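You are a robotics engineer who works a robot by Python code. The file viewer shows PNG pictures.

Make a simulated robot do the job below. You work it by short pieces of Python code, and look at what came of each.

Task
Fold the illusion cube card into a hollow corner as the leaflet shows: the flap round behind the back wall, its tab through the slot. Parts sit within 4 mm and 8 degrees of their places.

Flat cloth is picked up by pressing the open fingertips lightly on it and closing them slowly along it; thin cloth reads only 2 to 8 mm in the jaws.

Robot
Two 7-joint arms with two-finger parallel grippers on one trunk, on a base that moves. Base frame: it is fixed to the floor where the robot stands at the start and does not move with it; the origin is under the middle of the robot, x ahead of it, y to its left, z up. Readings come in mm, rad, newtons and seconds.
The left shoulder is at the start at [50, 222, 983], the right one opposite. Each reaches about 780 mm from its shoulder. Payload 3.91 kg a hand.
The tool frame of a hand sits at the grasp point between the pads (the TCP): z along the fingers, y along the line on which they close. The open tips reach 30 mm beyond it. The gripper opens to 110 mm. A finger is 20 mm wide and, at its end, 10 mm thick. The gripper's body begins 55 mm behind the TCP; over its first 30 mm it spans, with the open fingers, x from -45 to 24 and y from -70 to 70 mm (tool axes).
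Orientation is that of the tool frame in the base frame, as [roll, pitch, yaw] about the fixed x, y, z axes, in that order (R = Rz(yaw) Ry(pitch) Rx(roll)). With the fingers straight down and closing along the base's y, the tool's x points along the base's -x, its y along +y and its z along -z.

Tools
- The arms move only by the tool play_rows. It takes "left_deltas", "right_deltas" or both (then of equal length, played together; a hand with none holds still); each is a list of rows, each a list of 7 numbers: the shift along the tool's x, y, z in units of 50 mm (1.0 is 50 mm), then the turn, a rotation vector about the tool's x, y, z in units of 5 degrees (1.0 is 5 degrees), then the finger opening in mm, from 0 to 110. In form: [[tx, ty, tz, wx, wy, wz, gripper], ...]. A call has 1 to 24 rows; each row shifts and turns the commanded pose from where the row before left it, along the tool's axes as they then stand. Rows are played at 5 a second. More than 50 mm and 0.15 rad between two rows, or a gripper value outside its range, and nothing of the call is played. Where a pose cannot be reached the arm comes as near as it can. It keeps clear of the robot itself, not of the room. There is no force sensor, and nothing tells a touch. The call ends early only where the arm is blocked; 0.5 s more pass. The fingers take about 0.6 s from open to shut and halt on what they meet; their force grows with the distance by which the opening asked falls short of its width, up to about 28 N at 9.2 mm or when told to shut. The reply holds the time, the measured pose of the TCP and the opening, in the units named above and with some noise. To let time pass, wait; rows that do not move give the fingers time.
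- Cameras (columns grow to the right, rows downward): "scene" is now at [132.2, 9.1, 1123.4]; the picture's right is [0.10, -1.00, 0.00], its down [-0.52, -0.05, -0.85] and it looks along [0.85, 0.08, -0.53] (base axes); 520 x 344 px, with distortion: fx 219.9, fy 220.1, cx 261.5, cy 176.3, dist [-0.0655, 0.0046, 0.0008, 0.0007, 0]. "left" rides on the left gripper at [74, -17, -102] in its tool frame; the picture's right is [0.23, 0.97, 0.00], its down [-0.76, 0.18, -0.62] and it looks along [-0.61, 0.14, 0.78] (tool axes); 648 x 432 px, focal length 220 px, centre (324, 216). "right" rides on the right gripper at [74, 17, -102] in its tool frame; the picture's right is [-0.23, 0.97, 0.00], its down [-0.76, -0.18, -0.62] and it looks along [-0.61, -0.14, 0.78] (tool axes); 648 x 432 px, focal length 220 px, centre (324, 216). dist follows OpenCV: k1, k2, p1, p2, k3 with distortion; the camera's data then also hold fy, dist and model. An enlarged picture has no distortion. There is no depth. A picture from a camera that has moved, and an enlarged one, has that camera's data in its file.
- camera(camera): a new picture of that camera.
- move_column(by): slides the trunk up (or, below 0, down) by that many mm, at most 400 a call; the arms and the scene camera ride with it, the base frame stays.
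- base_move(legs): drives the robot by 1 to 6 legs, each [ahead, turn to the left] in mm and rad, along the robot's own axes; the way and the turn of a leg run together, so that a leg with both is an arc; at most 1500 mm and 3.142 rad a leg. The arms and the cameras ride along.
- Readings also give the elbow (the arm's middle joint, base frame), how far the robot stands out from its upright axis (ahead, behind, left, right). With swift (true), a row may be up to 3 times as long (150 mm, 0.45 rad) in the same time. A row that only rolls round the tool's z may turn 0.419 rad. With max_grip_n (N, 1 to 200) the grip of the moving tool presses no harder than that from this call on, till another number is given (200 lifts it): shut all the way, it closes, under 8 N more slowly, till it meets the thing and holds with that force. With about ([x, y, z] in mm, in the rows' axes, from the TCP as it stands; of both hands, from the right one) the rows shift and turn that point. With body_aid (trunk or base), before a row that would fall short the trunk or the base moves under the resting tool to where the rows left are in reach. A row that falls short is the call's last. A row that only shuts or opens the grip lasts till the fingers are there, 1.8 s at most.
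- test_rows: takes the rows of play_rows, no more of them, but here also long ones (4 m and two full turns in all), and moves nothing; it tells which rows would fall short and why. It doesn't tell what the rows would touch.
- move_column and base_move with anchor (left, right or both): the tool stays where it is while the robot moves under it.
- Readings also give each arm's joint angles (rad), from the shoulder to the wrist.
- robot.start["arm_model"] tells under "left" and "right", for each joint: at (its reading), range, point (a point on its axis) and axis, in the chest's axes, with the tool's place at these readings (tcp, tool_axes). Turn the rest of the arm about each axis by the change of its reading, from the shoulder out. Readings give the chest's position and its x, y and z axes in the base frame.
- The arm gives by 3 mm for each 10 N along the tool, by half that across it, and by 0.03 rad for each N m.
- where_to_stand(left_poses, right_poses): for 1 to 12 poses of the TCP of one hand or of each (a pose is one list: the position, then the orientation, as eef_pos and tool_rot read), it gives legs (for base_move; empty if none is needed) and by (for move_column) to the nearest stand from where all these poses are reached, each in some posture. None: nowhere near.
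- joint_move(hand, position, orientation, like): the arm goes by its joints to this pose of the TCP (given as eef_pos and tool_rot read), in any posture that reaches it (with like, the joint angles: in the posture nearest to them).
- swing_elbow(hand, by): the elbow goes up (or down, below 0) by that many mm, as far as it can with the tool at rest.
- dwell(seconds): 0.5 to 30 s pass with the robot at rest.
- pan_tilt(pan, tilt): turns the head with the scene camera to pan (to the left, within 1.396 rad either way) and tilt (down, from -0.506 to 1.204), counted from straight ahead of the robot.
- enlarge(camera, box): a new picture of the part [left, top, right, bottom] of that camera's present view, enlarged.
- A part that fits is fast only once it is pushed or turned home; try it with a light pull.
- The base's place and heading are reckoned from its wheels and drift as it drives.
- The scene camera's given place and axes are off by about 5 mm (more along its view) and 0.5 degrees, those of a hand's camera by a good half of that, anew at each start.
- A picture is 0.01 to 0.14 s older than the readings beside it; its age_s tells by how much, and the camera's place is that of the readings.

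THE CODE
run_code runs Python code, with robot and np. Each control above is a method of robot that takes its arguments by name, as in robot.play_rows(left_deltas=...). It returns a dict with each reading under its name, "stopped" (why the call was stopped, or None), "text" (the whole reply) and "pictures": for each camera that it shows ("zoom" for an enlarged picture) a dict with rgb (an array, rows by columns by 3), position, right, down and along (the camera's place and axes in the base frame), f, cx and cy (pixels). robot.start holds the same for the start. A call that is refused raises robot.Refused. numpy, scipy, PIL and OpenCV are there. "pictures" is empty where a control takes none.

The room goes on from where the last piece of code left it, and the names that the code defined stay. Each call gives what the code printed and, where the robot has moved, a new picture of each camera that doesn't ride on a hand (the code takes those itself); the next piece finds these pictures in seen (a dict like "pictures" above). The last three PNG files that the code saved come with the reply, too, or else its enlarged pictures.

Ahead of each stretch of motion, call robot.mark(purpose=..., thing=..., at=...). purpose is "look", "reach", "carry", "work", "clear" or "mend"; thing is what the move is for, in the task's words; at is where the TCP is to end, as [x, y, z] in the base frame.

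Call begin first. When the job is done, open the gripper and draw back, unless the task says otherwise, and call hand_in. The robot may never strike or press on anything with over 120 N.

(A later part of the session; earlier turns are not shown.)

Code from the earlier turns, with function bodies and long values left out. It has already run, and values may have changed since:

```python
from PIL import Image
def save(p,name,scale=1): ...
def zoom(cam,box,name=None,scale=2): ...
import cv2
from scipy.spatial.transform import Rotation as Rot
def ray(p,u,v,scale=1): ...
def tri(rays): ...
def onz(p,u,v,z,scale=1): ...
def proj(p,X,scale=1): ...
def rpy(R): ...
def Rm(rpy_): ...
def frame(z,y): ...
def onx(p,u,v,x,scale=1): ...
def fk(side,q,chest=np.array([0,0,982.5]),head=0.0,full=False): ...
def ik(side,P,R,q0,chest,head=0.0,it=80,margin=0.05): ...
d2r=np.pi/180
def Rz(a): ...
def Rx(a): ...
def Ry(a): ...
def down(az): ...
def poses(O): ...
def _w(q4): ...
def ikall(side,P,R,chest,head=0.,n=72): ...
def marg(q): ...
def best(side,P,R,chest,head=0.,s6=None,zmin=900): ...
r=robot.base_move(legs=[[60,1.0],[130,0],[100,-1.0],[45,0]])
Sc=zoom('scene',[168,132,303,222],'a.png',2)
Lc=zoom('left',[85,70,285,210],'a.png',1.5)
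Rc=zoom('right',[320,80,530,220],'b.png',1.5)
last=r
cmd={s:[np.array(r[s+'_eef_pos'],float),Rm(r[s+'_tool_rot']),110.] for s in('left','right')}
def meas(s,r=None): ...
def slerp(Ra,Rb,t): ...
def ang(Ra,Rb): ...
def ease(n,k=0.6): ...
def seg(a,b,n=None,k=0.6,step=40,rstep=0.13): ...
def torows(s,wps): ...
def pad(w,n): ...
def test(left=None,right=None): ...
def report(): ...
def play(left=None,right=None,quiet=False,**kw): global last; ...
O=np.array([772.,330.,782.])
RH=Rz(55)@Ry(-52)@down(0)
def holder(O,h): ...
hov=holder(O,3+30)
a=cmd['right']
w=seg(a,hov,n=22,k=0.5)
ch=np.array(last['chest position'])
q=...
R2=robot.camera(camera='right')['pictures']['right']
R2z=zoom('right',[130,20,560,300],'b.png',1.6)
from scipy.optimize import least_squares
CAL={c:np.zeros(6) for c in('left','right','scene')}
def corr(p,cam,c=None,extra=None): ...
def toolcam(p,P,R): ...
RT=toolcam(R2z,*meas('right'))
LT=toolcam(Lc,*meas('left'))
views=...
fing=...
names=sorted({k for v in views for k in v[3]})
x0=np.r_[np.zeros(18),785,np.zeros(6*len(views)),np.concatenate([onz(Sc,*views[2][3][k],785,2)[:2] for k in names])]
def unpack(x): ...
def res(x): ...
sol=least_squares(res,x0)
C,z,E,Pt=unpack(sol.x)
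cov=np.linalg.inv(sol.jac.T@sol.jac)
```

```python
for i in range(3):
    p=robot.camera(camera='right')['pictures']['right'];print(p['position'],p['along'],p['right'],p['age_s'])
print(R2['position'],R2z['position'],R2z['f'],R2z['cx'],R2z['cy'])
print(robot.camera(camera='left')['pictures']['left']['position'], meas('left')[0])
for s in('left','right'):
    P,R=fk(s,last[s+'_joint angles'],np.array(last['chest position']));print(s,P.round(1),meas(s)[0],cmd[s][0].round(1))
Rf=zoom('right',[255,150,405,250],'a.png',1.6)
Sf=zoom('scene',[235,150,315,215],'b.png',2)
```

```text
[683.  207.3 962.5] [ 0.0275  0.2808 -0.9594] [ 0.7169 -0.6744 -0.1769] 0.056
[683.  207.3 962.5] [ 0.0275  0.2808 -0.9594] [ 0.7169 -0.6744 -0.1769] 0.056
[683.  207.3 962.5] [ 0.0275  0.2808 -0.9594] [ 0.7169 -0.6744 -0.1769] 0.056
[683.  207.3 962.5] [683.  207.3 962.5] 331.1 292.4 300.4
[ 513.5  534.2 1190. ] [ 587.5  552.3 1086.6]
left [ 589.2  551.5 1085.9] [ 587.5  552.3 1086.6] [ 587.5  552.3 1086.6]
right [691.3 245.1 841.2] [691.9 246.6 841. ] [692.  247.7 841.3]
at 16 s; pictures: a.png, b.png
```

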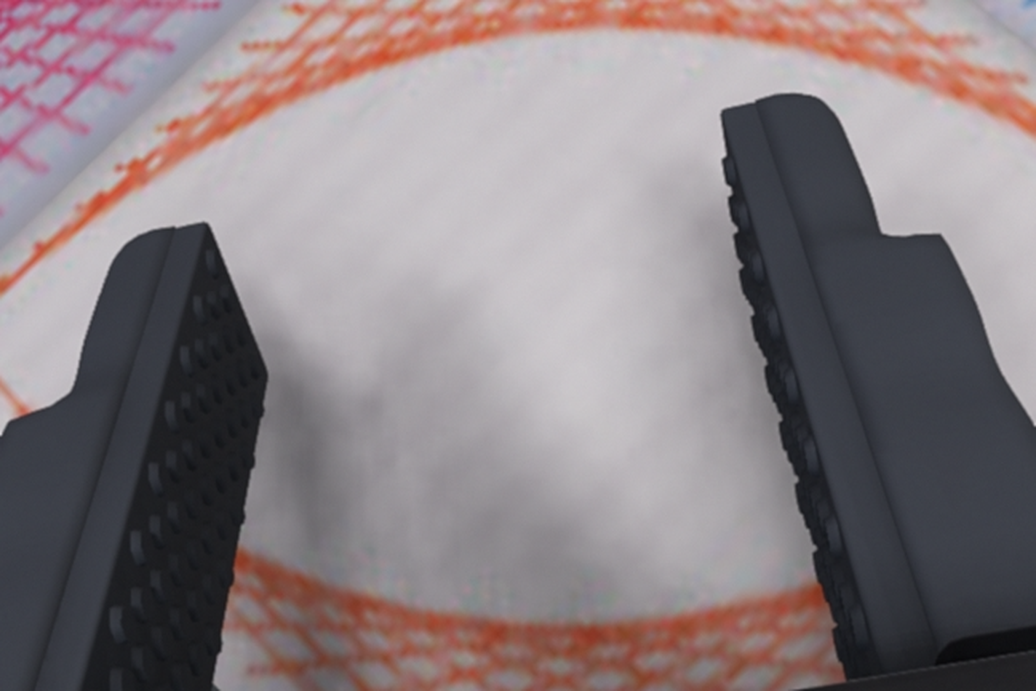

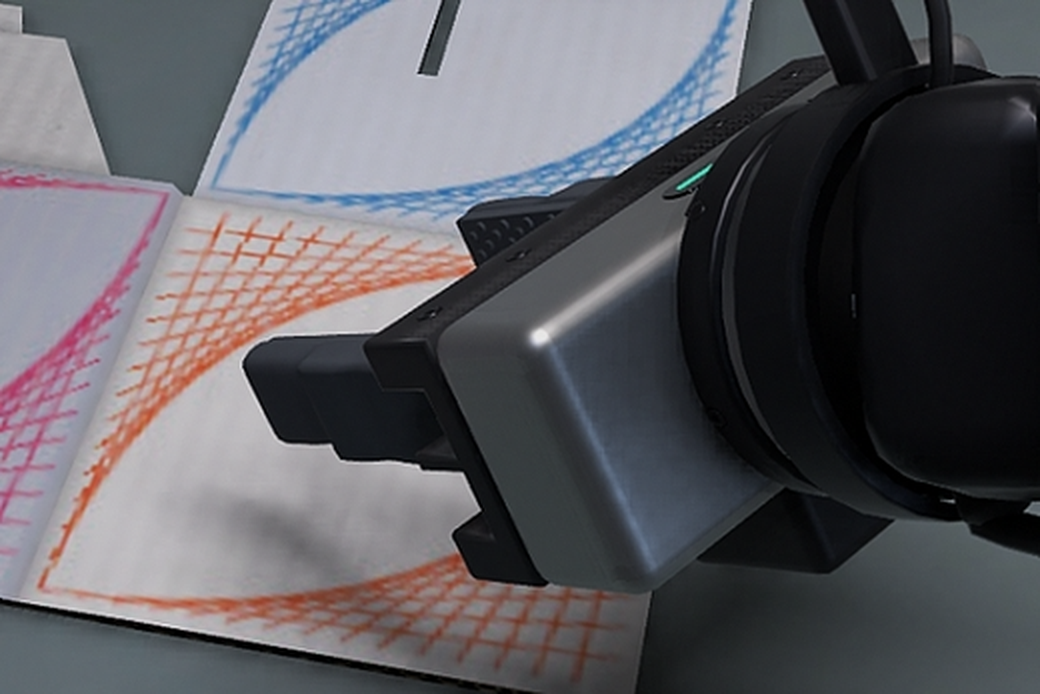

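```python
def mount(s):
    g=1 if s=='right' else -1
    al=np.array([-0.607,-0.142*g,0.782]);al/=np.linalg.norm(al);ri=np.array([-0.228*g,0.974,0]);ri-=al*(ri@al);ri/=np.linalg.norm(ri)
    return dict(position=np.array([74,17.3*g,-102.]),right=ri,down=np.cross(al,ri),along=al)
def attool(p,s):
    q=dict(p);q.update(mount(s));return q
def atpose(p,s,P,R):
    m=mount(s);q=dict(p);q['position']=P+R@m['position']
    for k in('right','down','along'): q[k]=R@m[k]
    return q
rB=r
views[0]=('left',atpose(Lc,'left',*meas('left',rB)),)+views[0][2:]
views[1]=('right',atpose(Rc,'right',*meas('right',rB)),)+views[1][2:]
views[3]=('right',atpose(R2z,'right',*meas('right')),)+views[3][2:]
views[4]=('right',atpose(R2,'right',*meas('right')),)+views[4][2:]
RT=attool(Rf,'right')
fing=[('right',RT,1.6,[10,-25.3,30],(207,221)),('right',RT,1.6,[-10,-25.3,30],(268,376)),('right',RT,1.6,[10,25.3,30],(721,109))]
for c,p,s,X,uv in fing: print('finger',proj(p,X,s).round(1),uv)
def res(x):
    C,z,E,Pt=unpack(x);o=[C['left']/[2,2,2,.25,.25,.25],C['right']/[2,2,2,.25,.25,.25],C['scene']/[4,4,6,.4,.4,.4],(E/[.6,.6,.6,.08,.08,.08]).ravel()]
    for i,(c,p,s,obs) in enumerate(views):
        q=corr(p,c,C[c],E[min(i,3)]);o.append(((proj(q,[np.r_[Pt[k],z] for k in obs],s)-np.array(list(obs.values())))/1.2).ravel())
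    for c,p,s,X,uv in fing: o.append((proj(corr(p,c,C[c]),X,s)[0]-uv)/10)
    return np.concatenate(o)
sol=least_squares(res,x0);C,z,E,Pt=unpack(sol.x);cov=np.linalg.inv(sol.jac.T@sol.jac)
print('cost',sol.cost,len(sol.fun),'z',z,'+-',cov[18,18]**.5);print({k:v.round(2) for k,v in C.items()},sol.fun[-6:]*10)
for k in names: print(k,Pt[k].round(1))
CAL.update(C)
```

```text
finger [[201.4 190.3]] (207, 221)
finger [[265.5 354.7]] (268, 376)
finger [[718.2  79.6]] (721, 109)
cost 19.020743489409153 174 z 779.1129786396283 +- 1.5570847701216946
{'left': array([ 2.51,  1.49,  0.41, -0.2 ,  0.43, -0.03]), 'right': array([ 0.19, -1.76, -2.02,  0.15, -0.04,  0.22]), 'scene': array([ 3.1 , -1.05, -2.67, -0.22, -0.32, -0.28])} [-3.61742092 -4.13855635 -0.94739983  1.29766322 -8.74791526 -2.15814981]
bFL [909.5 331.5]
bFR [909.3 203. ]
bNL [779.3 331.3]
fNR [647.6 203.1]
feL [832.1 445.4]
feR [832.  381.3]
frL [782.9 456.7]
frR [782.  353.4]
hb [778.7 203.3]
hs [648.3 332.5]
sFL [782.3 463.4]
sFR [781.7 337.1]
sNL [648.  463.3]
slfL [879.8 285.9]
slfR [880.  281.1]
slnL [838.  285.8]
slnR [838.2 280.9]
teL [843.2 429.5]
teR [843.1 397.2]
trL [832.3 433.1]
trR [832.6 393.4]
at 16 s; pictures: none, as the robot has not moved
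```

```python
O=np.array([779.,333.,776.])
tg=holder(O,0.5)
robot.mark(purpose='reach',thing='floor panel of the illusion cube card',at=[float(x) for x in tg[0].round()])
mid=holder(O,10)
w=seg(cmd['right'],mid,n=3,k=0.3)+seg(mid,tg,n=4,k=0.0)
play(right=w)
R3=zoom('right',[130,0,560,290],'a.png',1.6)
print(R3['position']-atpose(R3,'right',*meas('right'))['position'])
Sf=zoom('scene',[235,160,315,225],'b.png',2)
```

```text
left pos [ 587.   552.2 1086.8] meas-cmd [-0.5 -0.1  0.2] rot err deg [ 0.   -0.06  0.  ] open 110.0 q [-0.08  2.17  0.44  1.74  2.22 -1.75  0.39] elbow [ 321.  646. 1214.]
right pos [698.4 252.2 810. ] meas-cmd [-0.6  1.5  7.2] rot err deg [ 0.52 -0.6   0.15] open 50.0 q [ 1.5   0.41 -1.89  1.86 -2.57  0.57  1.09] elbow [ 570. -143. 1017.]
t 17.8 chest [238.7, 180.0, 1040.3] stopped None
[-0.53794503 -1.34122838 -2.1893673 ]
at 18 s; pictures: scene, a.png, b.png
```

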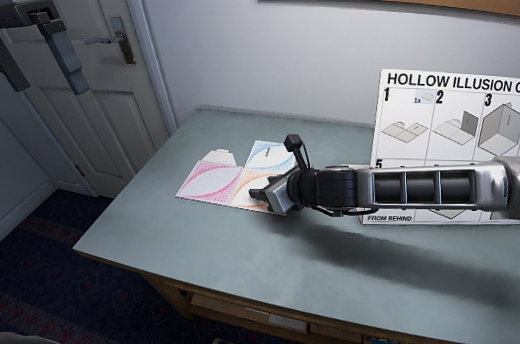

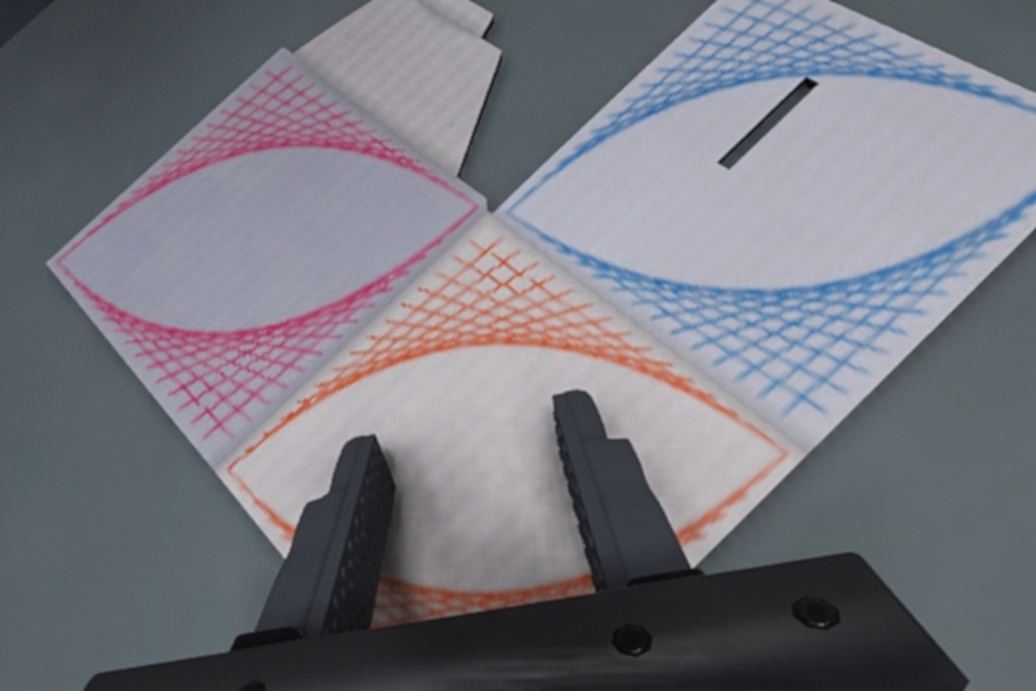

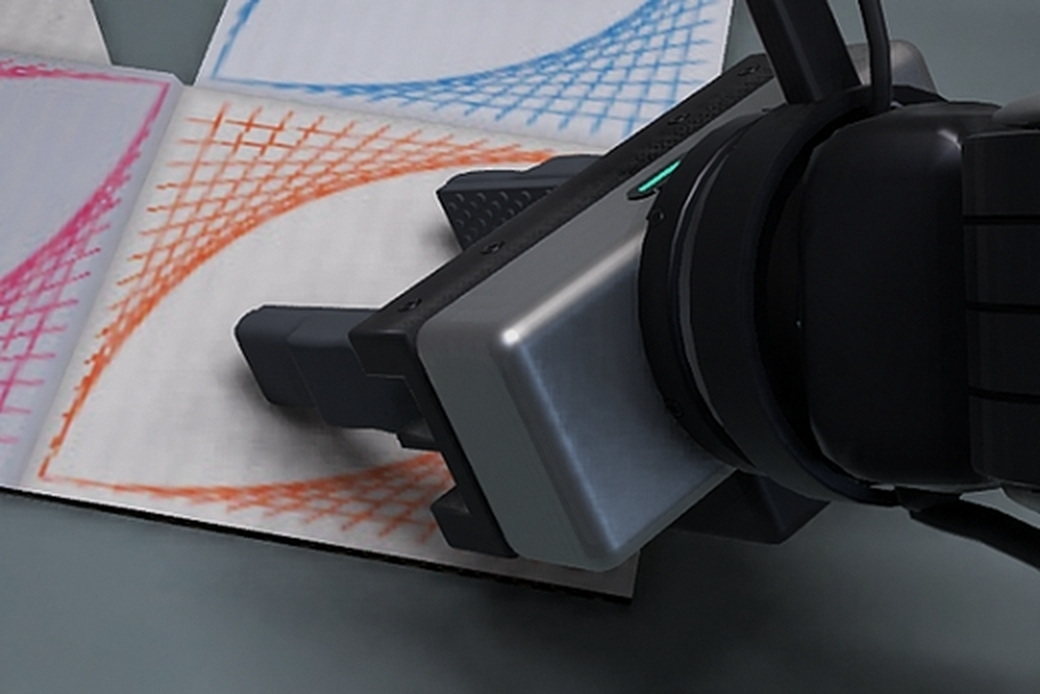

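```python
P,R=meas('right');print('tips',(P+R@[-10,25,30]).round(1),(P+R@[-10,-25,30]).round(1))
views=views[:5]+[('right',atpose(R3,'right',P,R),1.6,{'sNL':(46,264),'sFL':(283,47),'frL':(295,53),'teR':(494,15),'trR':(483,38),'feR':(502,51),'frR':(457,177),'sFR':(487,198),'slnL':(718,162),'slnR':(729,168),'slfL':(807,77),'slfR':(818,83),'hs':(216,471),'hb':(806,455),'bNL':(494,211)})]
x0=np.r_[np.zeros(18),785,np.zeros(6*len(views)),np.concatenate([onz(Sc,*views[2][3][k],785,2)[:2] for k in names])]
def res(x,zp=None):
    C,z,E,Pt=unpack(x);o=[C['left']/[2,2,2,.25,.25,.25],C['right']/[2,2,2,.25,.25,.25],C['scene']/[4,4,6,.4,.4,.4],(E/[.6,.6,.6,.08,.08,.08]).ravel()]
    for i,(c,p,s,obs) in enumerate(views):
        q=corr(p,c,C[c],E[3 if i==4 else i]);o.append(((proj(q,[np.r_[Pt[k],z] for k in obs],s)-np.array(list(obs.values())))/1.2).ravel())
    for c,p,s,X,uv in fing: o.append((proj(corr(p,c,C[c]),X,s)[0]-uv)/10)
    if zp: o.append([(z-zp)/0.3])
    return np.concatenate(o)
for zp in (None,784.5):
    sol=least_squares(res,x0,kwargs=dict(zp=zp));C,z,E,Pt=unpack(sol.x);cov=np.linalg.inv(sol.jac.T@sol.jac)
    print('cost',sol.cost,len(sol.fun),'z',z,'+-',cov[18,18]**.5);print({k:v.round(2) for k,v in C.items()},sol.fun[-7:]*10);print(E.round(2))
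    print({k:Pt[k].round(1).tolist() for k in names})
```

```text
tips [729.2 252.5 784. ] [688.1 281.1 783.8]
cost 31.03769457390824 210 z 780.9846134345156 +- 1.3914316136990694
{'left': array([ 2.08,  1.61,  0.16, -0.21,  0.38, -0.02]), 'right': array([ 0.28, -1.65, -2.06,  0.17, -0.04,  0.25]), 'scene': array([ 3.3 , -1.51, -2.32, -0.19, -0.36, -0.22])} [ 9.02771537 -4.49846943 -4.64286835 -1.69879199  0.79615753 -9.88025322
 -2.96949202]
[[ 0.19  0.15  0.01 -0.02  0.04 -0.  ]
 [ 0.37 -0.27  0.18  0.03  0.03  0.01]
 [ 0.07 -0.03 -0.02 -0.01 -0.01 -0.01]
 [-0.45  0.27 -1.01  0.03 -0.03  0.01]
 [ 0.    0.    0.   -0.    0.   -0.  ]
 [ 0.71  0.11  0.68 -0.05  0.02  0.01]]
{'bFL': [908.1, 331.2], 'bFR': [907.6, 203.2], 'bNL': [778.7, 331.2], 'fNR': [647.1, 203.4], 'feL': [831.2, 444.8], 'feR': [831.0, 381.0], 'frL': [782.3, 456.1], 'frR': [781.1, 353.0], 'hb': [777.0, 203.5], 'hs': [648.0, 332.3], 'sFL': [781.5, 462.8], 'sFR': [781.1, 337.0], 'sNL': [647.6, 462.8], 'slfL': [878.6, 285.7], 'slfR': [878.6, 281.2], 'slnL': [836.9, 285.8], 'slnR': [837.1, 281.1], 'teL': [842.2, 428.9], 'teR': [842.0, 396.8], 'trL': [831.4, 432.6], 'trR': [831.5, 392.7]}
cost 34.079862283916285 211 z 784.3443227478783 +- 0.29327798796880433
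{'left': array([ 1.39,  1.88, -0.84, -0.23,  0.24, -0.04]), 'right': array([ 0.24, -1.18, -4.46,  0.16, -0.11,  0.25]), 'scene': array([ 3.93, -3.06, -3.47, -0.2 , -0.35, -0.2 ])} [  2.25042915  -5.50078523   3.74078961  -2.37781352 -11.29595832
  -2.13959139  -5.18924174]
[[ 0.13  0.17 -0.08 -0.02  0.02 -0.  ]
 [ 0.4  -0.12  0.49 -0.    0.01  0.02]
 [ 0.09 -0.07 -0.03 -0.01 -0.01 -0.01]
 [-0.63  0.29 -1.27  0.04 -0.03  0.01]
 [-0.   -0.    0.    0.    0.    0.  ]
 [ 0.47  0.08  0.33 -0.04  0.02 -0.  ]]
{'bFL': [906.3, 330.0], 'bFR': [905.7, 202.5], 'bNL': [777.5, 329.9], 'fNR': [646.3, 202.8], 'feL': [829.8, 443.2], 'feR': [829.5, 379.5], 'frL': [781.0, 454.4], 'frR': [779.9, 351.7], 'hb': [775.8, 202.8], 'hs': [647.3, 331.1], 'sFL': [780.3, 461.1], 'sFR': [779.9, 335.7], 'sNL': [646.9, 461.2], 'slfL': [876.8, 284.7], 'slfR': [876.8, 280.1], 'slnL': [835.4, 284.7], 'slnR': [835.6, 280.0], 'teL': [840.7, 427.3], 'teR': [840.5, 395.3], 'trL': [830.0, 430.9], 'trR': [830.1, 391.2]}
at 18 s; pictures: none, as the robot has not moved
```

```python
CAL.update(C);Pt0={k:v.copy() for k,v in Pt.items()}
a=cmd['right'];up=[a[0]+[0,0,4.2],a[1],50.];tg=[up[0]+[-42,0,0],a[1],50.]
robot.mark(purpose='carry',thing='illusion cube card',at=[float(x) for x in (tg[0]+[0,0,3]).round()])
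play(right=[up]+seg(up,tg,n=7,k=0.8))
R4=zoom('right',[100,0,600,330],'a.png',1.6)
S4=zoom('scene',[160,140,300,233],'b.png',2)
```

```text
left pos [ 587.4  552.3 1086.5] meas-cmd [-0.1  0.  -0.1] rot err deg [ 0.   -0.06  0.  ] open 110.0 q [-0.08  2.17  0.44  1.74  2.22 -1.75  0.39] elbow [ 321.  643. 1216.]
right pos [657.5 251.9 808. ] meas-cmd [0.5 1.2 1. ] rot err deg [ 0.23 -0.31  0.07] open 50.0 q [ 1.46  0.43 -1.87  2.01 -2.67  0.71  1.17] elbow [ 566. -151. 1006.]
t 19.7 chest [240.6, 179.9, 1043.2] stopped None
at 20 s; pictures: scene, a.png, b.png
```

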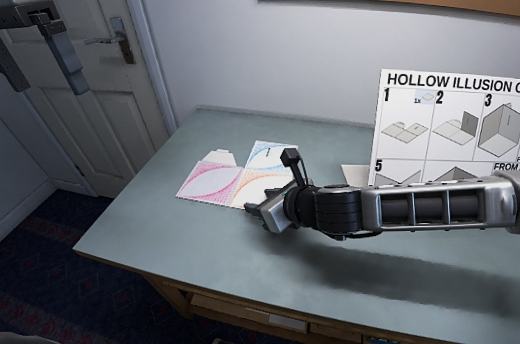

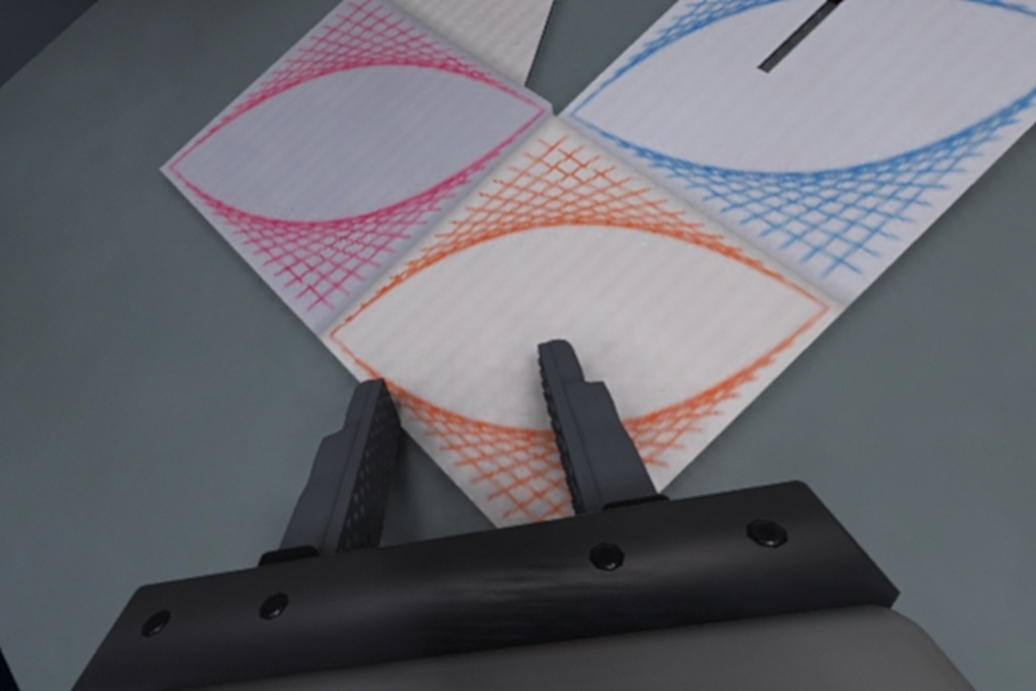

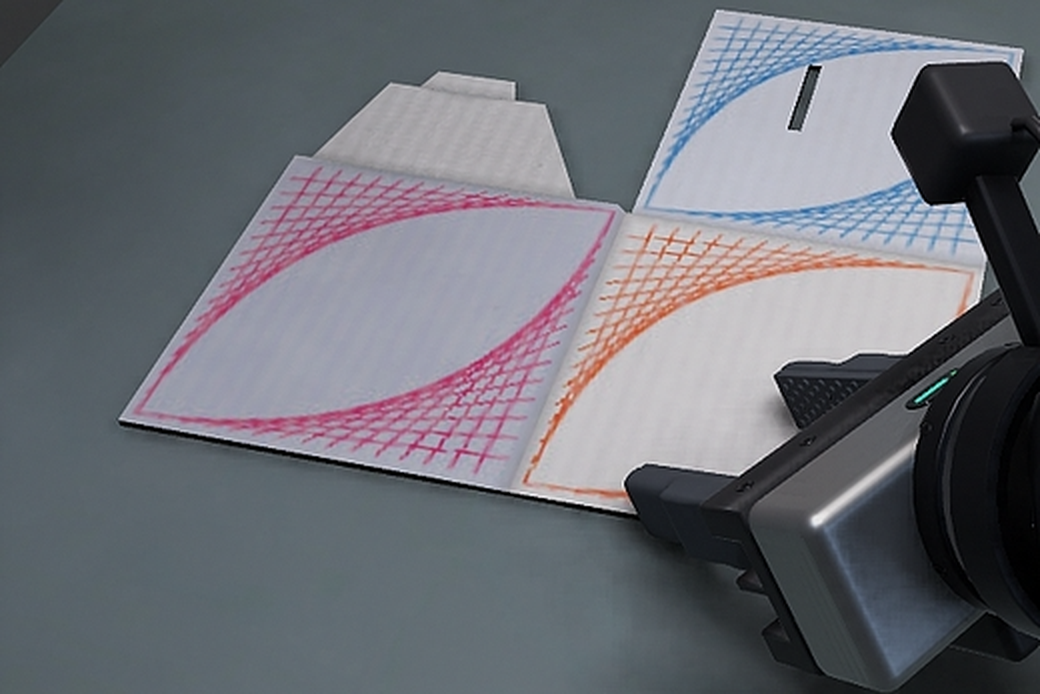

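```python
def pnp(p,obs,s,z=784.3,Pt=None):
    Pt=Pt or Pt0
    f=lambda e:(proj(corr(p,'right',CAL['right'],e),[np.r_[Pt[k],z] for k in obs],s)-np.array(list(obs.values()))).ravel()
    so=least_squares(f,np.zeros(6));return so.x,np.abs(so.fun).mean()
P,R=meas('right')
o4={'sNL':(160,167),'frR':(524,85),'sFR':(552,104),'slnL':(757,68),'slnR':(768,73),'hs':(317,337),'hb':(846,307),'bNL':(558,115)}
print('R4',pnp(atpose(R4,'right',P,R),o4,1.6))
print('R3',pnp(views[5][1],views[5][3],1.6));print('R3 same pts',pnp(views[5][1],{k:views[5][3][k] for k in o4},1.6))
print('R2',pnp(views[3][1],views[3][3],1.6))
for k,uv in {'sNL':(119,418),'sFL':(295,155),'bFL':(716,10),'bFR':(1023,48)}.items(): print(k,onz(corr(S4,'scene'),*uv,784.3,2).round(1),Pt0[k].round(1))
print('tips',(P+R@[-10,25,30]).round(1),(P+R@[-10,-25,30]).round(1))
A=zoom('scene',[235,190,285,225],'a.png',2)
B=zoom('right',[250,150,400,250],'b.png',1.6)
Cc=zoom('left',[60,0,260,140],'c.png',1.6)
```

```text
R4 (array([ 1.99907493, -0.02239127, -1.00260542,  0.22762081, -0.10078231,
       -0.54265182]), np.float64(0.39885260102796494))
R3 (array([ 0.77068047, -0.08591586,  0.33662544, -0.08306002, -0.0412133 ,
       -0.0288247 ]), np.float64(0.5371016146188976))
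R3 same pts (array([ 0.79547285, -1.29241651, -0.04534787, -0.444999  , -0.06471667,
        0.02225475]), np.float64(0.5070887835532987))
R2 (array([-9.37531355e-01,  3.13402522e-01, -1.50904188e+00,  1.28286680e-02,
        3.70277644e-04,  5.14226328e-02]), np.float64(0.4392167760749035))
sNL [647.5 461.3 784.3] [646.9 461.2]
sFL [780.3 460.7 784.3] [780.3 461.1]
bFL [905.  328.6 784.3] [906.3 330. ]
bFR [905.1 201.3 784.3] [905.7 202.5]
tips [688.2 252.  781.8] [647.2 280.7 781.7]
at 20 s; pictures: a.png, b.png, c.png
```

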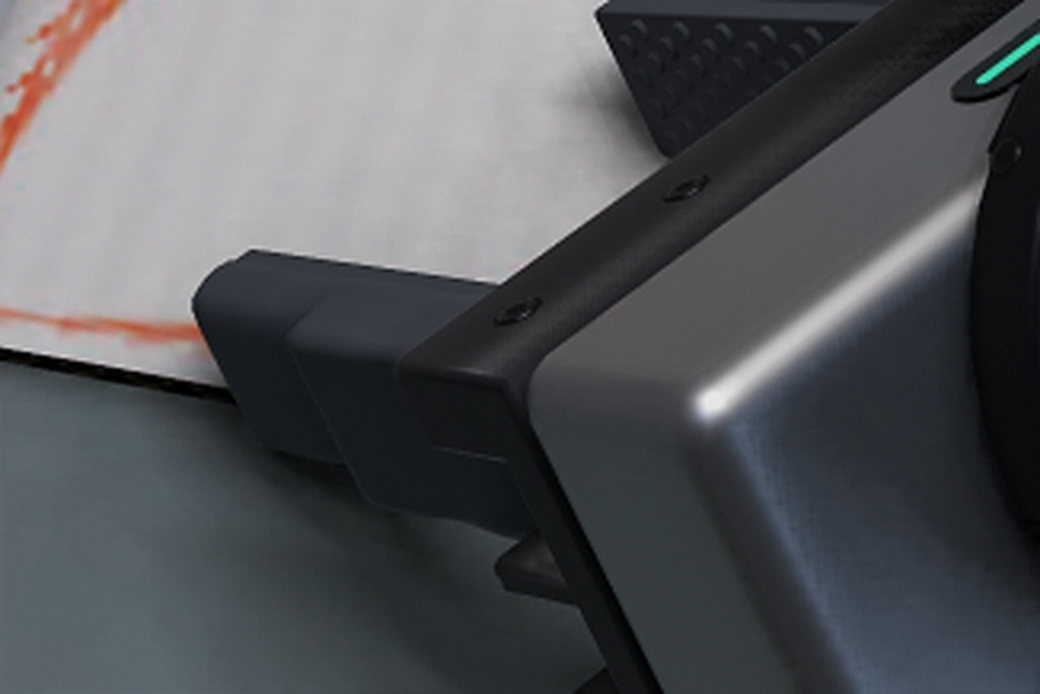

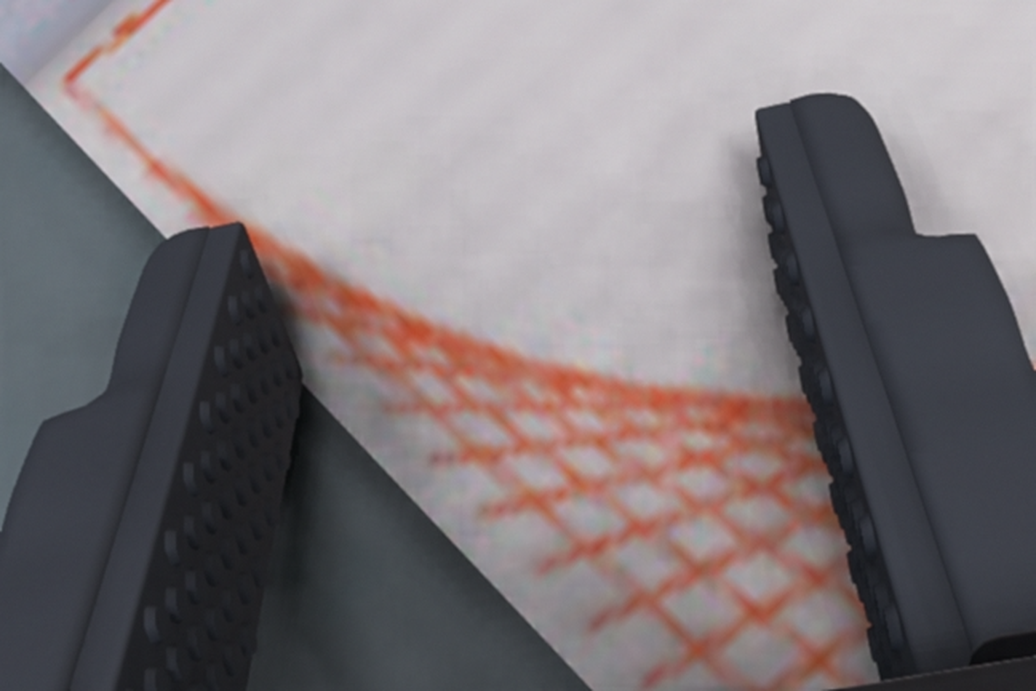

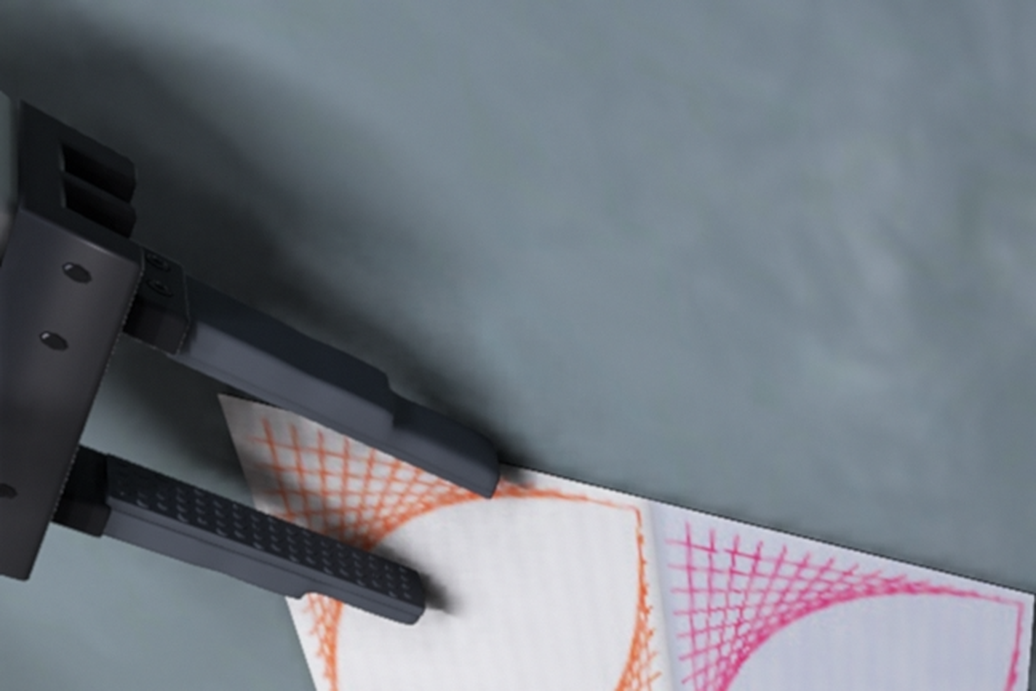

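```python
def tool_from_cam(q,s):
    # q: corrected camera in base; returns tool pose
    m=corr(mount(s),s);Am=np.stack([m['right'],m['down'],m['along']],1);A=np.stack([q['right'],q['down'],q['along']],1)
    R=A@Am.T;return q['position']-R@m['position'],R
for n,p,o in(('R2',views[3][1],views[3][3]),('R3',views[5][1],views[5][3]),('R4',atpose(R4,'right',P,R),o4)):
    e,_=pnp(p,o,1.6);Pp,Rp=tool_from_cam(corr(p,'right',CAL['right'],e),'right');Pm,Rm_=tool_from_cam(corr(p,'right'),'right')
    print(n,Pp.round(1),Pm.round(1),(Pp+Rp@[-10,25,30]).round(1),(Pp+Rp@[-10,-25,30]).round(1),(Rot.from_matrix(Rp@RH.T).as_rotvec()/d2r).round(2))
# feature based check
def match(pa,pb):
    sift=cv2.SIFT_create(contrastThreshold=0.01)
    g=lambda p:cv2.resize(cv2.cvtColor(p['rgb'],cv2.COLOR_RGB2GRAY),None,fx=2,fy=2,interpolation=cv2.INTER_CUBIC)
    ka,da=sift.detectAndCompute(g(pa),None);kb,db=sift.detectAndCompute(g(pb),None)
    m=[a for a,b in cv2.BFMatcher().knnMatch(da,db,k=2) if a.distance<0.75*b.distance]
    return np.array([ka[i.queryIdx].pt for i in m]),np.array([kb[i.trainIdx].pt for i in m])
ua,ub=match(R3,R4);pa=corr(views[5][1],'right');pb=atpose(R4,'right',P,R)
Xa=np.array([onz(pa,*u,784.3,2) for u in ua]);Xb=np.array([onz(corr(pb,'right'),*u,784.3,2) for u in ub])
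ok=np.linalg.norm(Xa-Xb,axis=1)<4;print(ok.sum(),len(ok))
so=least_squares(lambda e:(proj(corr(pb,'right',CAL['right'],e),Xa[ok],2)-ub[ok]).ravel(),np.zeros(6),loss='soft_l1');print(so.x.round(2),np.median(np.abs(so.fun)))
print(tool_from_cam(corr(pb,'right',CAL['right'],so.x),'right')[0],P)
```

```text
R2 [691.  246.6 842.6] [691.9 246.6 841. ] [721.6 246.5 816.3] [680.7 275.3 816.2] [ 0.02 -0.12 -0.11]
R3 [698.8 251.8 809.5] [698.4 252.2 810. ] [729.6 252.1 783.5] [688.5 280.6 783.3] [ 0.49 -0.52  0.2 ]
R4 [659.1 250.8 808.8] [657.5 251.9 808. ] [689.9 251.3 782.7] [648.6 279.6 782.6] [ 0.45 -0.55  0.57]
854 1147
[ 0.43 -0.73 -2.24  0.04 -0.07 -0.29] 0.1459365762506195
[658.17775455 251.65232373 810.28186432] [657.5 251.9 808. ]
at 20 s; pictures: none, as the robot has not moved
```

```python
Lc2=zoom('left',[85,70,285,210]);Sc2=zoom('scene',[168,132,303,222])
for a,b,c in((Lc,Lc2,'left'),(Sc,Sc2,'scene')):
    ua,ub=match(a,b);pa=corr(a,c)
    Xa=np.array([onz(pa,*u,784.3,2) for u in ua]);Xb=np.array([onz(pa,*u,784.3,2) for u in ub])
    on=(Xa[:,0]>648)&(Xa[:,0]<(780 if c=='left' else 900))&(Xa[:,1]>205)&(Xa[:,1]<460)&(np.linalg.norm(Xa-Xb,axis=1)<5)
    M,inl=cv2.estimateAffinePartial2D(Xa[on,:2],Xb[on,:2],ransacReprojThreshold=0.3)
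    print(c,on.sum(),inl.sum(),'rot',np.degrees(np.arctan2(M[1,0],M[0,0])),'scale',np.hypot(M[0,0],M[1,0]),'shift at floor centre',M@[712,267,1]-[712,267])
d=np.abs(Sc['rgb'].astype(int)-Sc2['rgb']).astype(np.uint8);Image.fromarray(np.clip(d*3.,0,255).astype(np.uint8)).resize((1040,694)).save('a.png')
```

```text
left 845 776 rot -0.30722556933798795 scale 1.0000018347628292 shift at floor centre [-1.04199495 -0.16645349]
scene 1906 1781 rot -0.3116915793051969 scale 1.0022399978551164 shift at floor centre [-0.35878875 -0.02495047]
at 20 s; pictures: a.png
```

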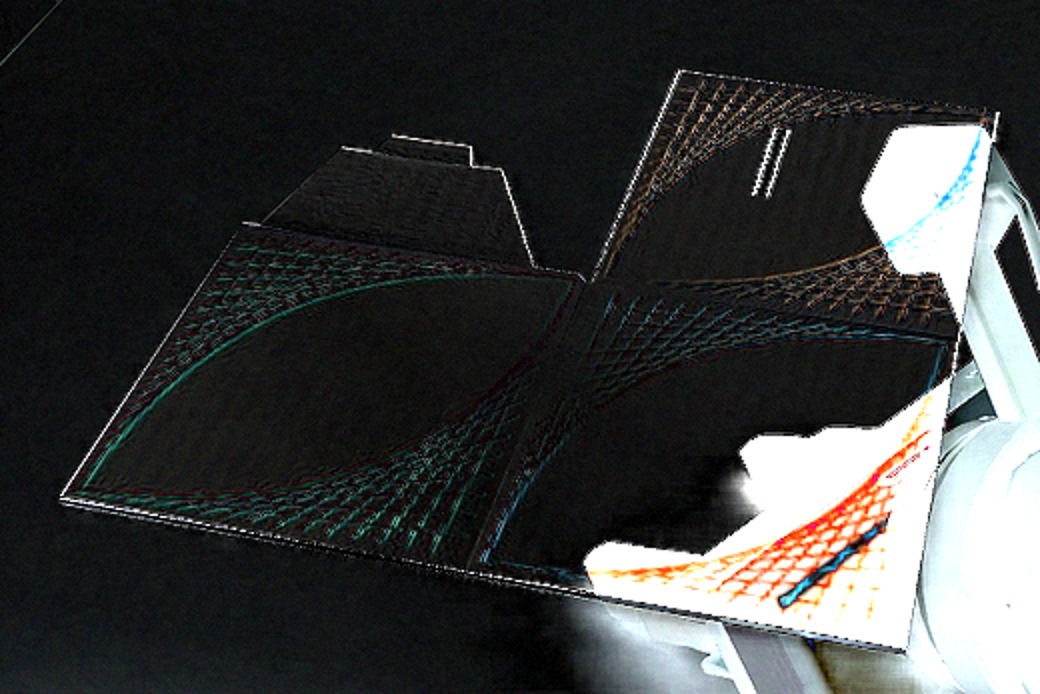

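```python
print('R4 cam-derived tcp',R4['position']-R@mount('right')['position'],P)
sol=least_squares(res,x0,kwargs=dict(zp=781.6));C,z,E,Pt=unpack(sol.x);CAL.update(C)
print('cost',sol.cost,{k:v.round(2) for k,v in C.items()},sol.fun[-7:]*10)
print({k:Pt[k].round(1).tolist() for k in names})
Pt0={k:v.copy() for k,v in Pt.items()}
ch=np.array([240.3,178,1041.6])
O=np.array([777.,331.,778.7])
def hook(x,y,z,al,g=90.):
    R=Ry(-al)@down(180); return [np.array([x,y,z])-R@np.array([10,0,30]),R,g]
pl=[hook(918,277,820,28),hook(908,277,779,25),hook(862,277,779,10),hook(732+92,277,779+92,0),hook(732-25,277,779+105,0)]
O2=O-[45,0,0];pp=poses(O2)['left'][2:];pl+=[[p,r_,30] for p,r_ in pp]+[[pp[-1][0],down(270),30]]
for x in pl:
    qs,el,d=ikall('left',x[0],x[1],ch);m=marg(qs);m[el[:,2]<950]=-1
    out=[]
    for s6 in(1,-1):
        mm=m.copy();mm[qs[:,5]*s6<0]=-1;i=mm.argmax();out.append((round(float(mm[i]),2),qs[i].round(2).tolist()))
    print(round(d),out)
```

```text
R4 cam-derived tcp [656.41552872 251.63748966 807.97852593] [657.5 251.9 808. ]
cost 31.131012151167678 {'left': array([ 1.96,  1.66, -0.01, -0.22,  0.35, -0.02]), 'right': array([ 0.28, -1.56, -2.47,  0.17, -0.05,  0.25]), 'scene': array([ 3.41, -1.78, -2.52, -0.19, -0.36, -0.22])} [ -3.31864526  -4.79254536  -0.7502406    0.23738281 -10.14489883
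  -2.82068475  -0.90974277]
{'bFL': [907.8, 331.0], 'bFR': [907.3, 203.1], 'bNL': [778.5, 331.0], 'fNR': [647.0, 203.3], 'feL': [830.9, 444.5], 'feR': [830.7, 380.7], 'frL': [782.0, 455.8], 'frR': [780.9, 352.8], 'hb': [776.8, 203.4], 'hs': [647.9, 332.1], 'sFL': [781.3, 462.5], 'sFR': [780.9, 336.8], 'sNL': [647.5, 462.5], 'slfL': [878.3, 285.6], 'slfR': [878.3, 281.0], 'slnL': [836.7, 285.6], 'slnR': [836.9, 280.9], 'teL': [841.9, 428.7], 'teR': [841.7, 396.5], 'trL': [831.1, 432.3], 'trR': [831.3, 392.4]}
548 [(0.6, [1.54, 0.2, -1.61, 0.87, -1.89, 1.15, -2.39]), (0.6, [1.54, 0.2, -1.61, 0.87, 1.25, -1.15, 0.75])]
551 [(0.59, [1.48, 0.19, -1.61, 0.84, -1.89, 1.13, -2.4]), (0.59, [1.44, 0.19, -1.53, 0.84, 1.18, -1.16, 0.72])]
559 [(0.49, [1.53, 0.15, -1.69, 0.76, -1.61, 1.32, -2.51]), (0.55, [1.5, 0.15, -1.61, 0.76, 1.45, -1.35, 0.62])]
560 [(0.45, [1.76, 0.13, -1.83, 0.75, -1.27, 1.55, -2.55]), (0.51, [1.82, 0.11, -2.01, 0.75, 2.03, -1.49, 0.56])]
448 [(0.59, [2.0, 0.42, -1.97, 1.54, -1.17, 1.38, -2.14]), (0.59, [2.0, 0.42, -1.97, 1.54, 1.97, -1.38, 1.0])]
382 [(0.65, [1.73, 0.95, -1.91, 1.86, -1.49, 1.29, -2.26]), (0.65, [1.73, 0.95, -1.91, 1.86, 1.65, -1.29, 0.88])]
389 [(0.64, [2.01, 0.69, -1.92, 1.83, -1.22, 1.37, -2.09]), (0.64, [2.01, 0.69, -1.92, 1.83, 1.92, -1.37, 1.05])]
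516 [(0.54, [1.78, 0.4, -1.86, 1.13, -1.31, 1.47, -2.46]), (0.59, [1.83, 0.39, -1.96, 1.13, 1.91, -1.42, 0.67])]
502 [(0.59, [1.83, 0.4, -1.94, 1.22, -1.25, 1.41, 2.15]), (0.59, [1.83, 0.4, -1.94, 1.22, 1.89, -1.41, -0.99])]
457 [(0.52, [1.96, 0.46, -2.03, 1.5, -1.19, 1.34, 2.48]), (0.61, [1.9, 0.48, -1.94, 1.5, 1.88, -1.39, -0.64])]
457 [(0.61, [1.9, 0.48, -1.94, 1.5, -1.26, 1.39, -0.64]), (0.52, [1.96, 0.46, -2.03, 1.5, 1.95, -1.34, 2.48])]
at 20 s; pictures: none, as the robot has not moved
```

```python
hv=hook(915,280,779+75,28)
qs,el,d=ikall('left',hv[0],hv[1],ch);m=marg(qs);m[(el[:,2]<950)|(qs[:,5]>0)]=-1;qt=qs[m.argmax()];print(hv[0],qt.round(2),m.max(),el[m.argmax()])
q0=np.array(last['left_joint angles'])
for t in np.linspace(0,1,11):
    p,R_,pts,_=fk('left',q0+(qt-q0)*t,ch,full=True);print(round(t,1),p.round(0),R_[:,2].round(2),'elbow',pts[3].round(0),'wrist',pts[5].round(0))
w=seg(cmd['left'],hv,n=16);t=test(left=w)
```

```text
[909.74532905 280.         885.18314341] [ 1.61  0.22 -1.6   0.91  1.29 -1.2   0.75] 0.6247070571326918 [ 584.78146475  446.60201075 1051.25817364]
0.0 [ 589.  551. 1087.] [ 0. -0. -1.] elbow [ 322.  642. 1213.] wrist [ 589.  551. 1277.]
0.1 [ 596.  617. 1060.] [ 0.12 -0.14 -0.98] elbow [ 299.  672. 1163.] wrist [ 574.  643. 1247.]
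0.2 [ 608.  661. 1011.] [ 0.2  -0.25 -0.95] elbow [ 294.  691. 1106.] wrist [ 569.  709. 1191.]
0.3 [632. 675. 949.] [ 0.25 -0.35 -0.9 ] elbow [ 308.  698. 1050.] wrist [ 584.  742. 1121.]
0.4 [668. 658. 888.] [ 0.25 -0.43 -0.87] elbow [ 340.  692. 1001.] wrist [ 620.  739. 1053.]
0.5 [714. 612. 837.] [ 0.23 -0.47 -0.85] elbow [385. 673. 967.] wrist [670. 701. 999.]
0.6 [762. 547. 806.] [ 0.19 -0.47 -0.86] elbow [437. 643. 950.] wrist [725. 636. 970.]
0.7 [806. 473. 796.] [ 0.17 -0.42 -0.89] elbow [490. 603. 952.] wrist [773. 552. 965.]
0.8 [845. 400. 805.] [ 0.2  -0.31 -0.93] elbow [535. 556. 973.] wrist [807. 459. 982.]
0.9 [879. 336. 835.] [ 0.3  -0.16 -0.94] elbow [ 568.  503. 1008.] wrist [ 823.  367. 1013.]
1.0 [910. 280. 885.] [ 0.47  0.   -0.88] elbow [ 585.  447. 1051.] wrist [ 821.  280. 1053.]
16 rows: left hand would fall short: row 11, 12, 13, 14, 15, 16 (row 11: joint 1, 2 at its end (1 is at the shoulder); short by 20.0 mm and 0.017 rad; another posture of the arm reaches the last pose; with body_aid the robot looks for a place from which the rows are in reach)
at 20 s; pictures: scene
```

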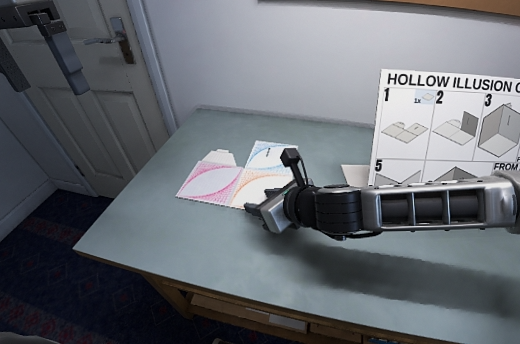

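```python
outs=[]
for Pt_ in ([800,400,1050],[840,360,1000],[860,330,980],[780,450,1050],[820,400,1000],[740,480,1080]):
  for al in (15,28):
    Pt_=np.array(Pt_,float);R_=Ry(-al)@down(180)
    qs,el,d=ikall('left',Pt_,R_,ch);m=marg(qs);ok=(m>0.25)&(qs[:,5]<0)&(qs[:,0]>0.8)
    bb=None
    for q in qs[ok]:
        ps=np.array([fk('left',q0+(q-q0)*t,ch)[0] for t in np.linspace(0,1,9)])
        u=(ps[-1]-ps[0]);u/=np.linalg.norm(u);dev=np.linalg.norm(np.cross(ps-ps[0],u),axis=1).max()
        sc=(ps[:,2].min(),dev,q)
        if bb is None or dev<bb[1]: bb=sc
    if bb: print(Pt_,al,'min z',round(bb[0]),'dev',round(bb[1]),bb[2].round(2))
```

```text
[ 800.  400. 1050.] 15 min z 937 dev 143 [ 2.35  0.49 -2.28  1.25  2.15 -1.34  0.52]
[ 800.  400. 1050.] 28 min z 951 dev 133 [ 2.39  0.62 -2.23  1.5   1.9  -1.15  0.72]
[ 840.  360. 1000.] 15 min z 893 dev 161 [ 2.18  0.35 -2.26  1.09  2.14 -1.26  0.54]
[ 840.  360. 1000.] 28 min z 908 dev 151 [ 2.26  0.45 -2.29  1.37  1.93 -1.01  0.75]
[860. 330. 980.] 15 min z 866 dev 177 [ 2.1   0.23 -2.27  0.95  2.18 -1.25  0.52]
[860. 330. 980.] 28 min z 885 dev 162 [ 2.19  0.33 -2.3   1.26  1.96 -0.97  0.76]
[ 780.  450. 1050.] 15 min z 946 dev 135 [ 2.37  0.66 -2.24  1.34  2.06 -1.38  0.5 ]
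[ 780.  450. 1050.] 28 min z 957 dev 126 [ 2.48  0.76 -2.31  1.58  1.9  -1.15  0.64]
[ 820.  400. 1000.] 15 min z 906 dev 148 [ 2.24  0.48 -2.28  1.23  2.1  -1.25  0.53]
[ 820.  400. 1000.] 28 min z 919 dev 143 [ 2.27  0.61 -2.23  1.49  1.82 -1.06  0.75]
[ 740.  480. 1080.] 15 min z 971 dev 122 [ 2.52  0.77 -2.27  1.45  2.06 -1.46  0.48]
[ 740.  480. 1080.] 28 min z 983 dev 114 [ 2.57  0.91 -2.25  1.67  1.86 -1.3   0.62]
at 20 s; pictures: none, as the robot has not moved
```

```python
R_=Ry(-28)@down(180)
robot.mark(purpose='reach',thing='back wall of the illusion cube card',at=[840,360,1000])
last=robot.joint_move(hand='left',position=[840,360,1000],orientation=[float(x) for x in rpy(R_)],like=[2.26,0.45,-2.29,1.37,1.93,-1.01,0.75])
cmd['left']=[np.array([840,360,1000.]),R_,110.]
print(last['text']);report()
L2=robot.camera(camera='left')['pictures']['left'];save(L2,'a.png',1.6)
```

```text
t: 24.7
left_eef_pos: [840.1, 360.8, 1000.4]
left_tool_rot: [-3.141, 0.488, -3.14]
left_opening: 110.0
left_joint angles: [2.21, 0.475, -2.199, 1.365, 1.848, -1.063, 0.775]
left_elbow: [513.8, 523.1, 1196.4]
right_eef_pos: [657.1, 252.1, 807.9]
right_tool_rot: [3.138, -0.914, 0.964]
right_opening: 50.0
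right_joint angles: [1.456, 0.429, -1.869, 2.007, -2.677, 0.709, 1.168]
right_elbow: [565.6, -150.7, 1006.2]
trunk travel left (down, up): [-285.0, 198.0]
robot x, y, heading: [240.3, 175.6, 0.003]
stands out: [623.0, 293.0, 419.0, 391.0]
chest position: [239.9, 178.5, 1042.5]
chest axes: [[1.0, 0.0016, 0.0003], [-0.0016, 1.0, 0.0001], [-0.0003, -0.0001, 1.0]]
head pan, tilt: [0.206, 0.761]
left pos [ 840.1  360.8 1000.4] meas-cmd [0.1 0.8 0.4] rot err deg [-0.03  0.04  0.08] open 110.0 q [ 2.21  0.48 -2.2   1.36  1.85 -1.06  0.78] elbow [ 514.  523. 1196.]
right pos [657.1 252.1 807.9] meas-cmd [0.1 1.4 0.9] rot err deg [ 0.23 -0.31  0.07] open 50.0 q [ 1.46  0.43 -1.87  2.01 -2.68  0.71  1.17] elbow [ 566. -151. 1006.]
t 24.7 chest [239.9, 178.5, 1042.5] stopped None
at 25 s; pictures: scene, a.png
```

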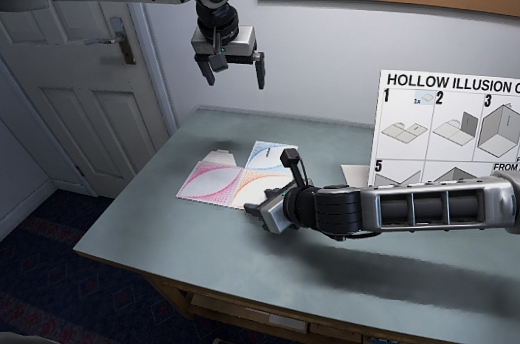

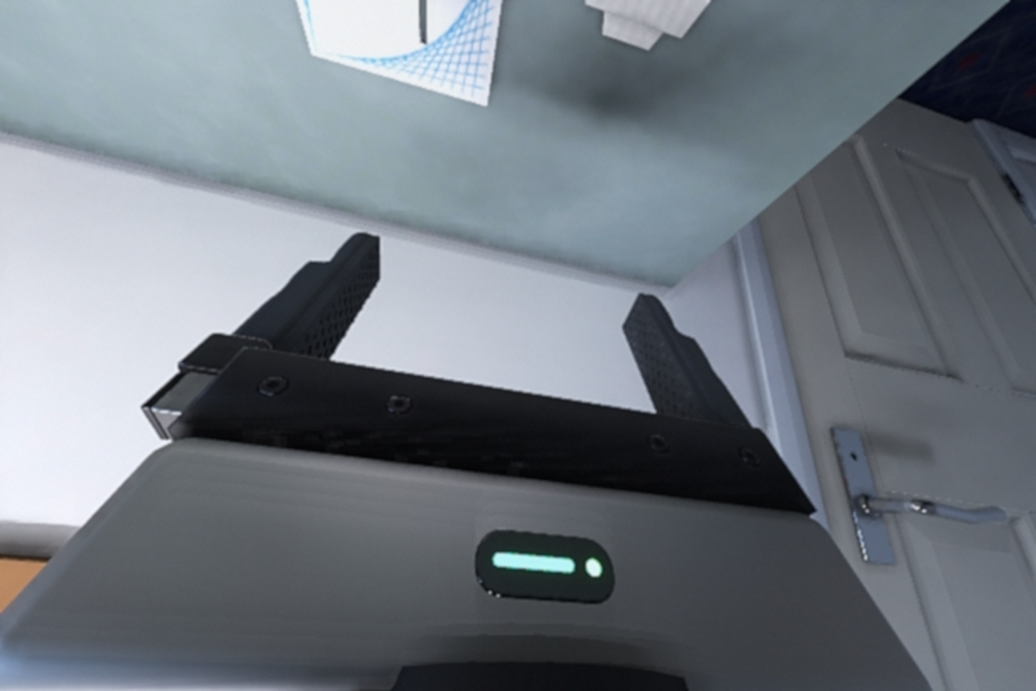

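```python
Lf110=zoom('left',[190,110,460,290],'a.png',1.6);L2z=zoom('left',[180,0,460,120]);L2z=atpose(L2z,'left',*cmd['left'][:2])
tg=hook(915,276,778.7+12,26)
robot.mark(purpose='reach',thing='far edge of the back wall',at=[float(x) for x in tg[0].round()])
wl=seg(cmd['left'],tg,n=9,k=0.8)
rh_press=[x.copy() if hasattr(x,'copy') else x for x in cmd['right']]
rup=[cmd['right'][0]+[0,0,11],cmd['right'][1],50.]
wr=pad([cmd['right']],5)+seg(cmd['right'],rup,n=4)
t=test(left=wl,right=wr)
if 'every row' in t['text']:
    play(left=wl,right=wr)
    L3=zoom('left',[170,70,470,270],'b.png',1.6);save(L2z,'c.png',1.6)
```

```text
9 rows: every row is in reach
left pos [911.  277.5 819.9] meas-cmd [ 0.2  1.5 -2.1] rot err deg [ 0.03 -0.01 -0.02] open 90.3 q [ 1.68  0.11 -2.11  0.81  1.71 -0.92  0.74] elbow [ 588.  418. 1064.]
right pos [658.  249.6 818.3] meas-cmd [ 1.  -1.1  0.3] rot err deg [ 0.07 -0.25 -0.09] open 50.0 q [ 1.48  0.43 -1.86  2.02 -2.64  0.72  1.16] elbow [ 568. -148. 1011.]
t 27.1 chest [239.4, 178.6, 1042.2] stopped None
at 27 s; pictures: scene, a.png, b.png, c.png
```

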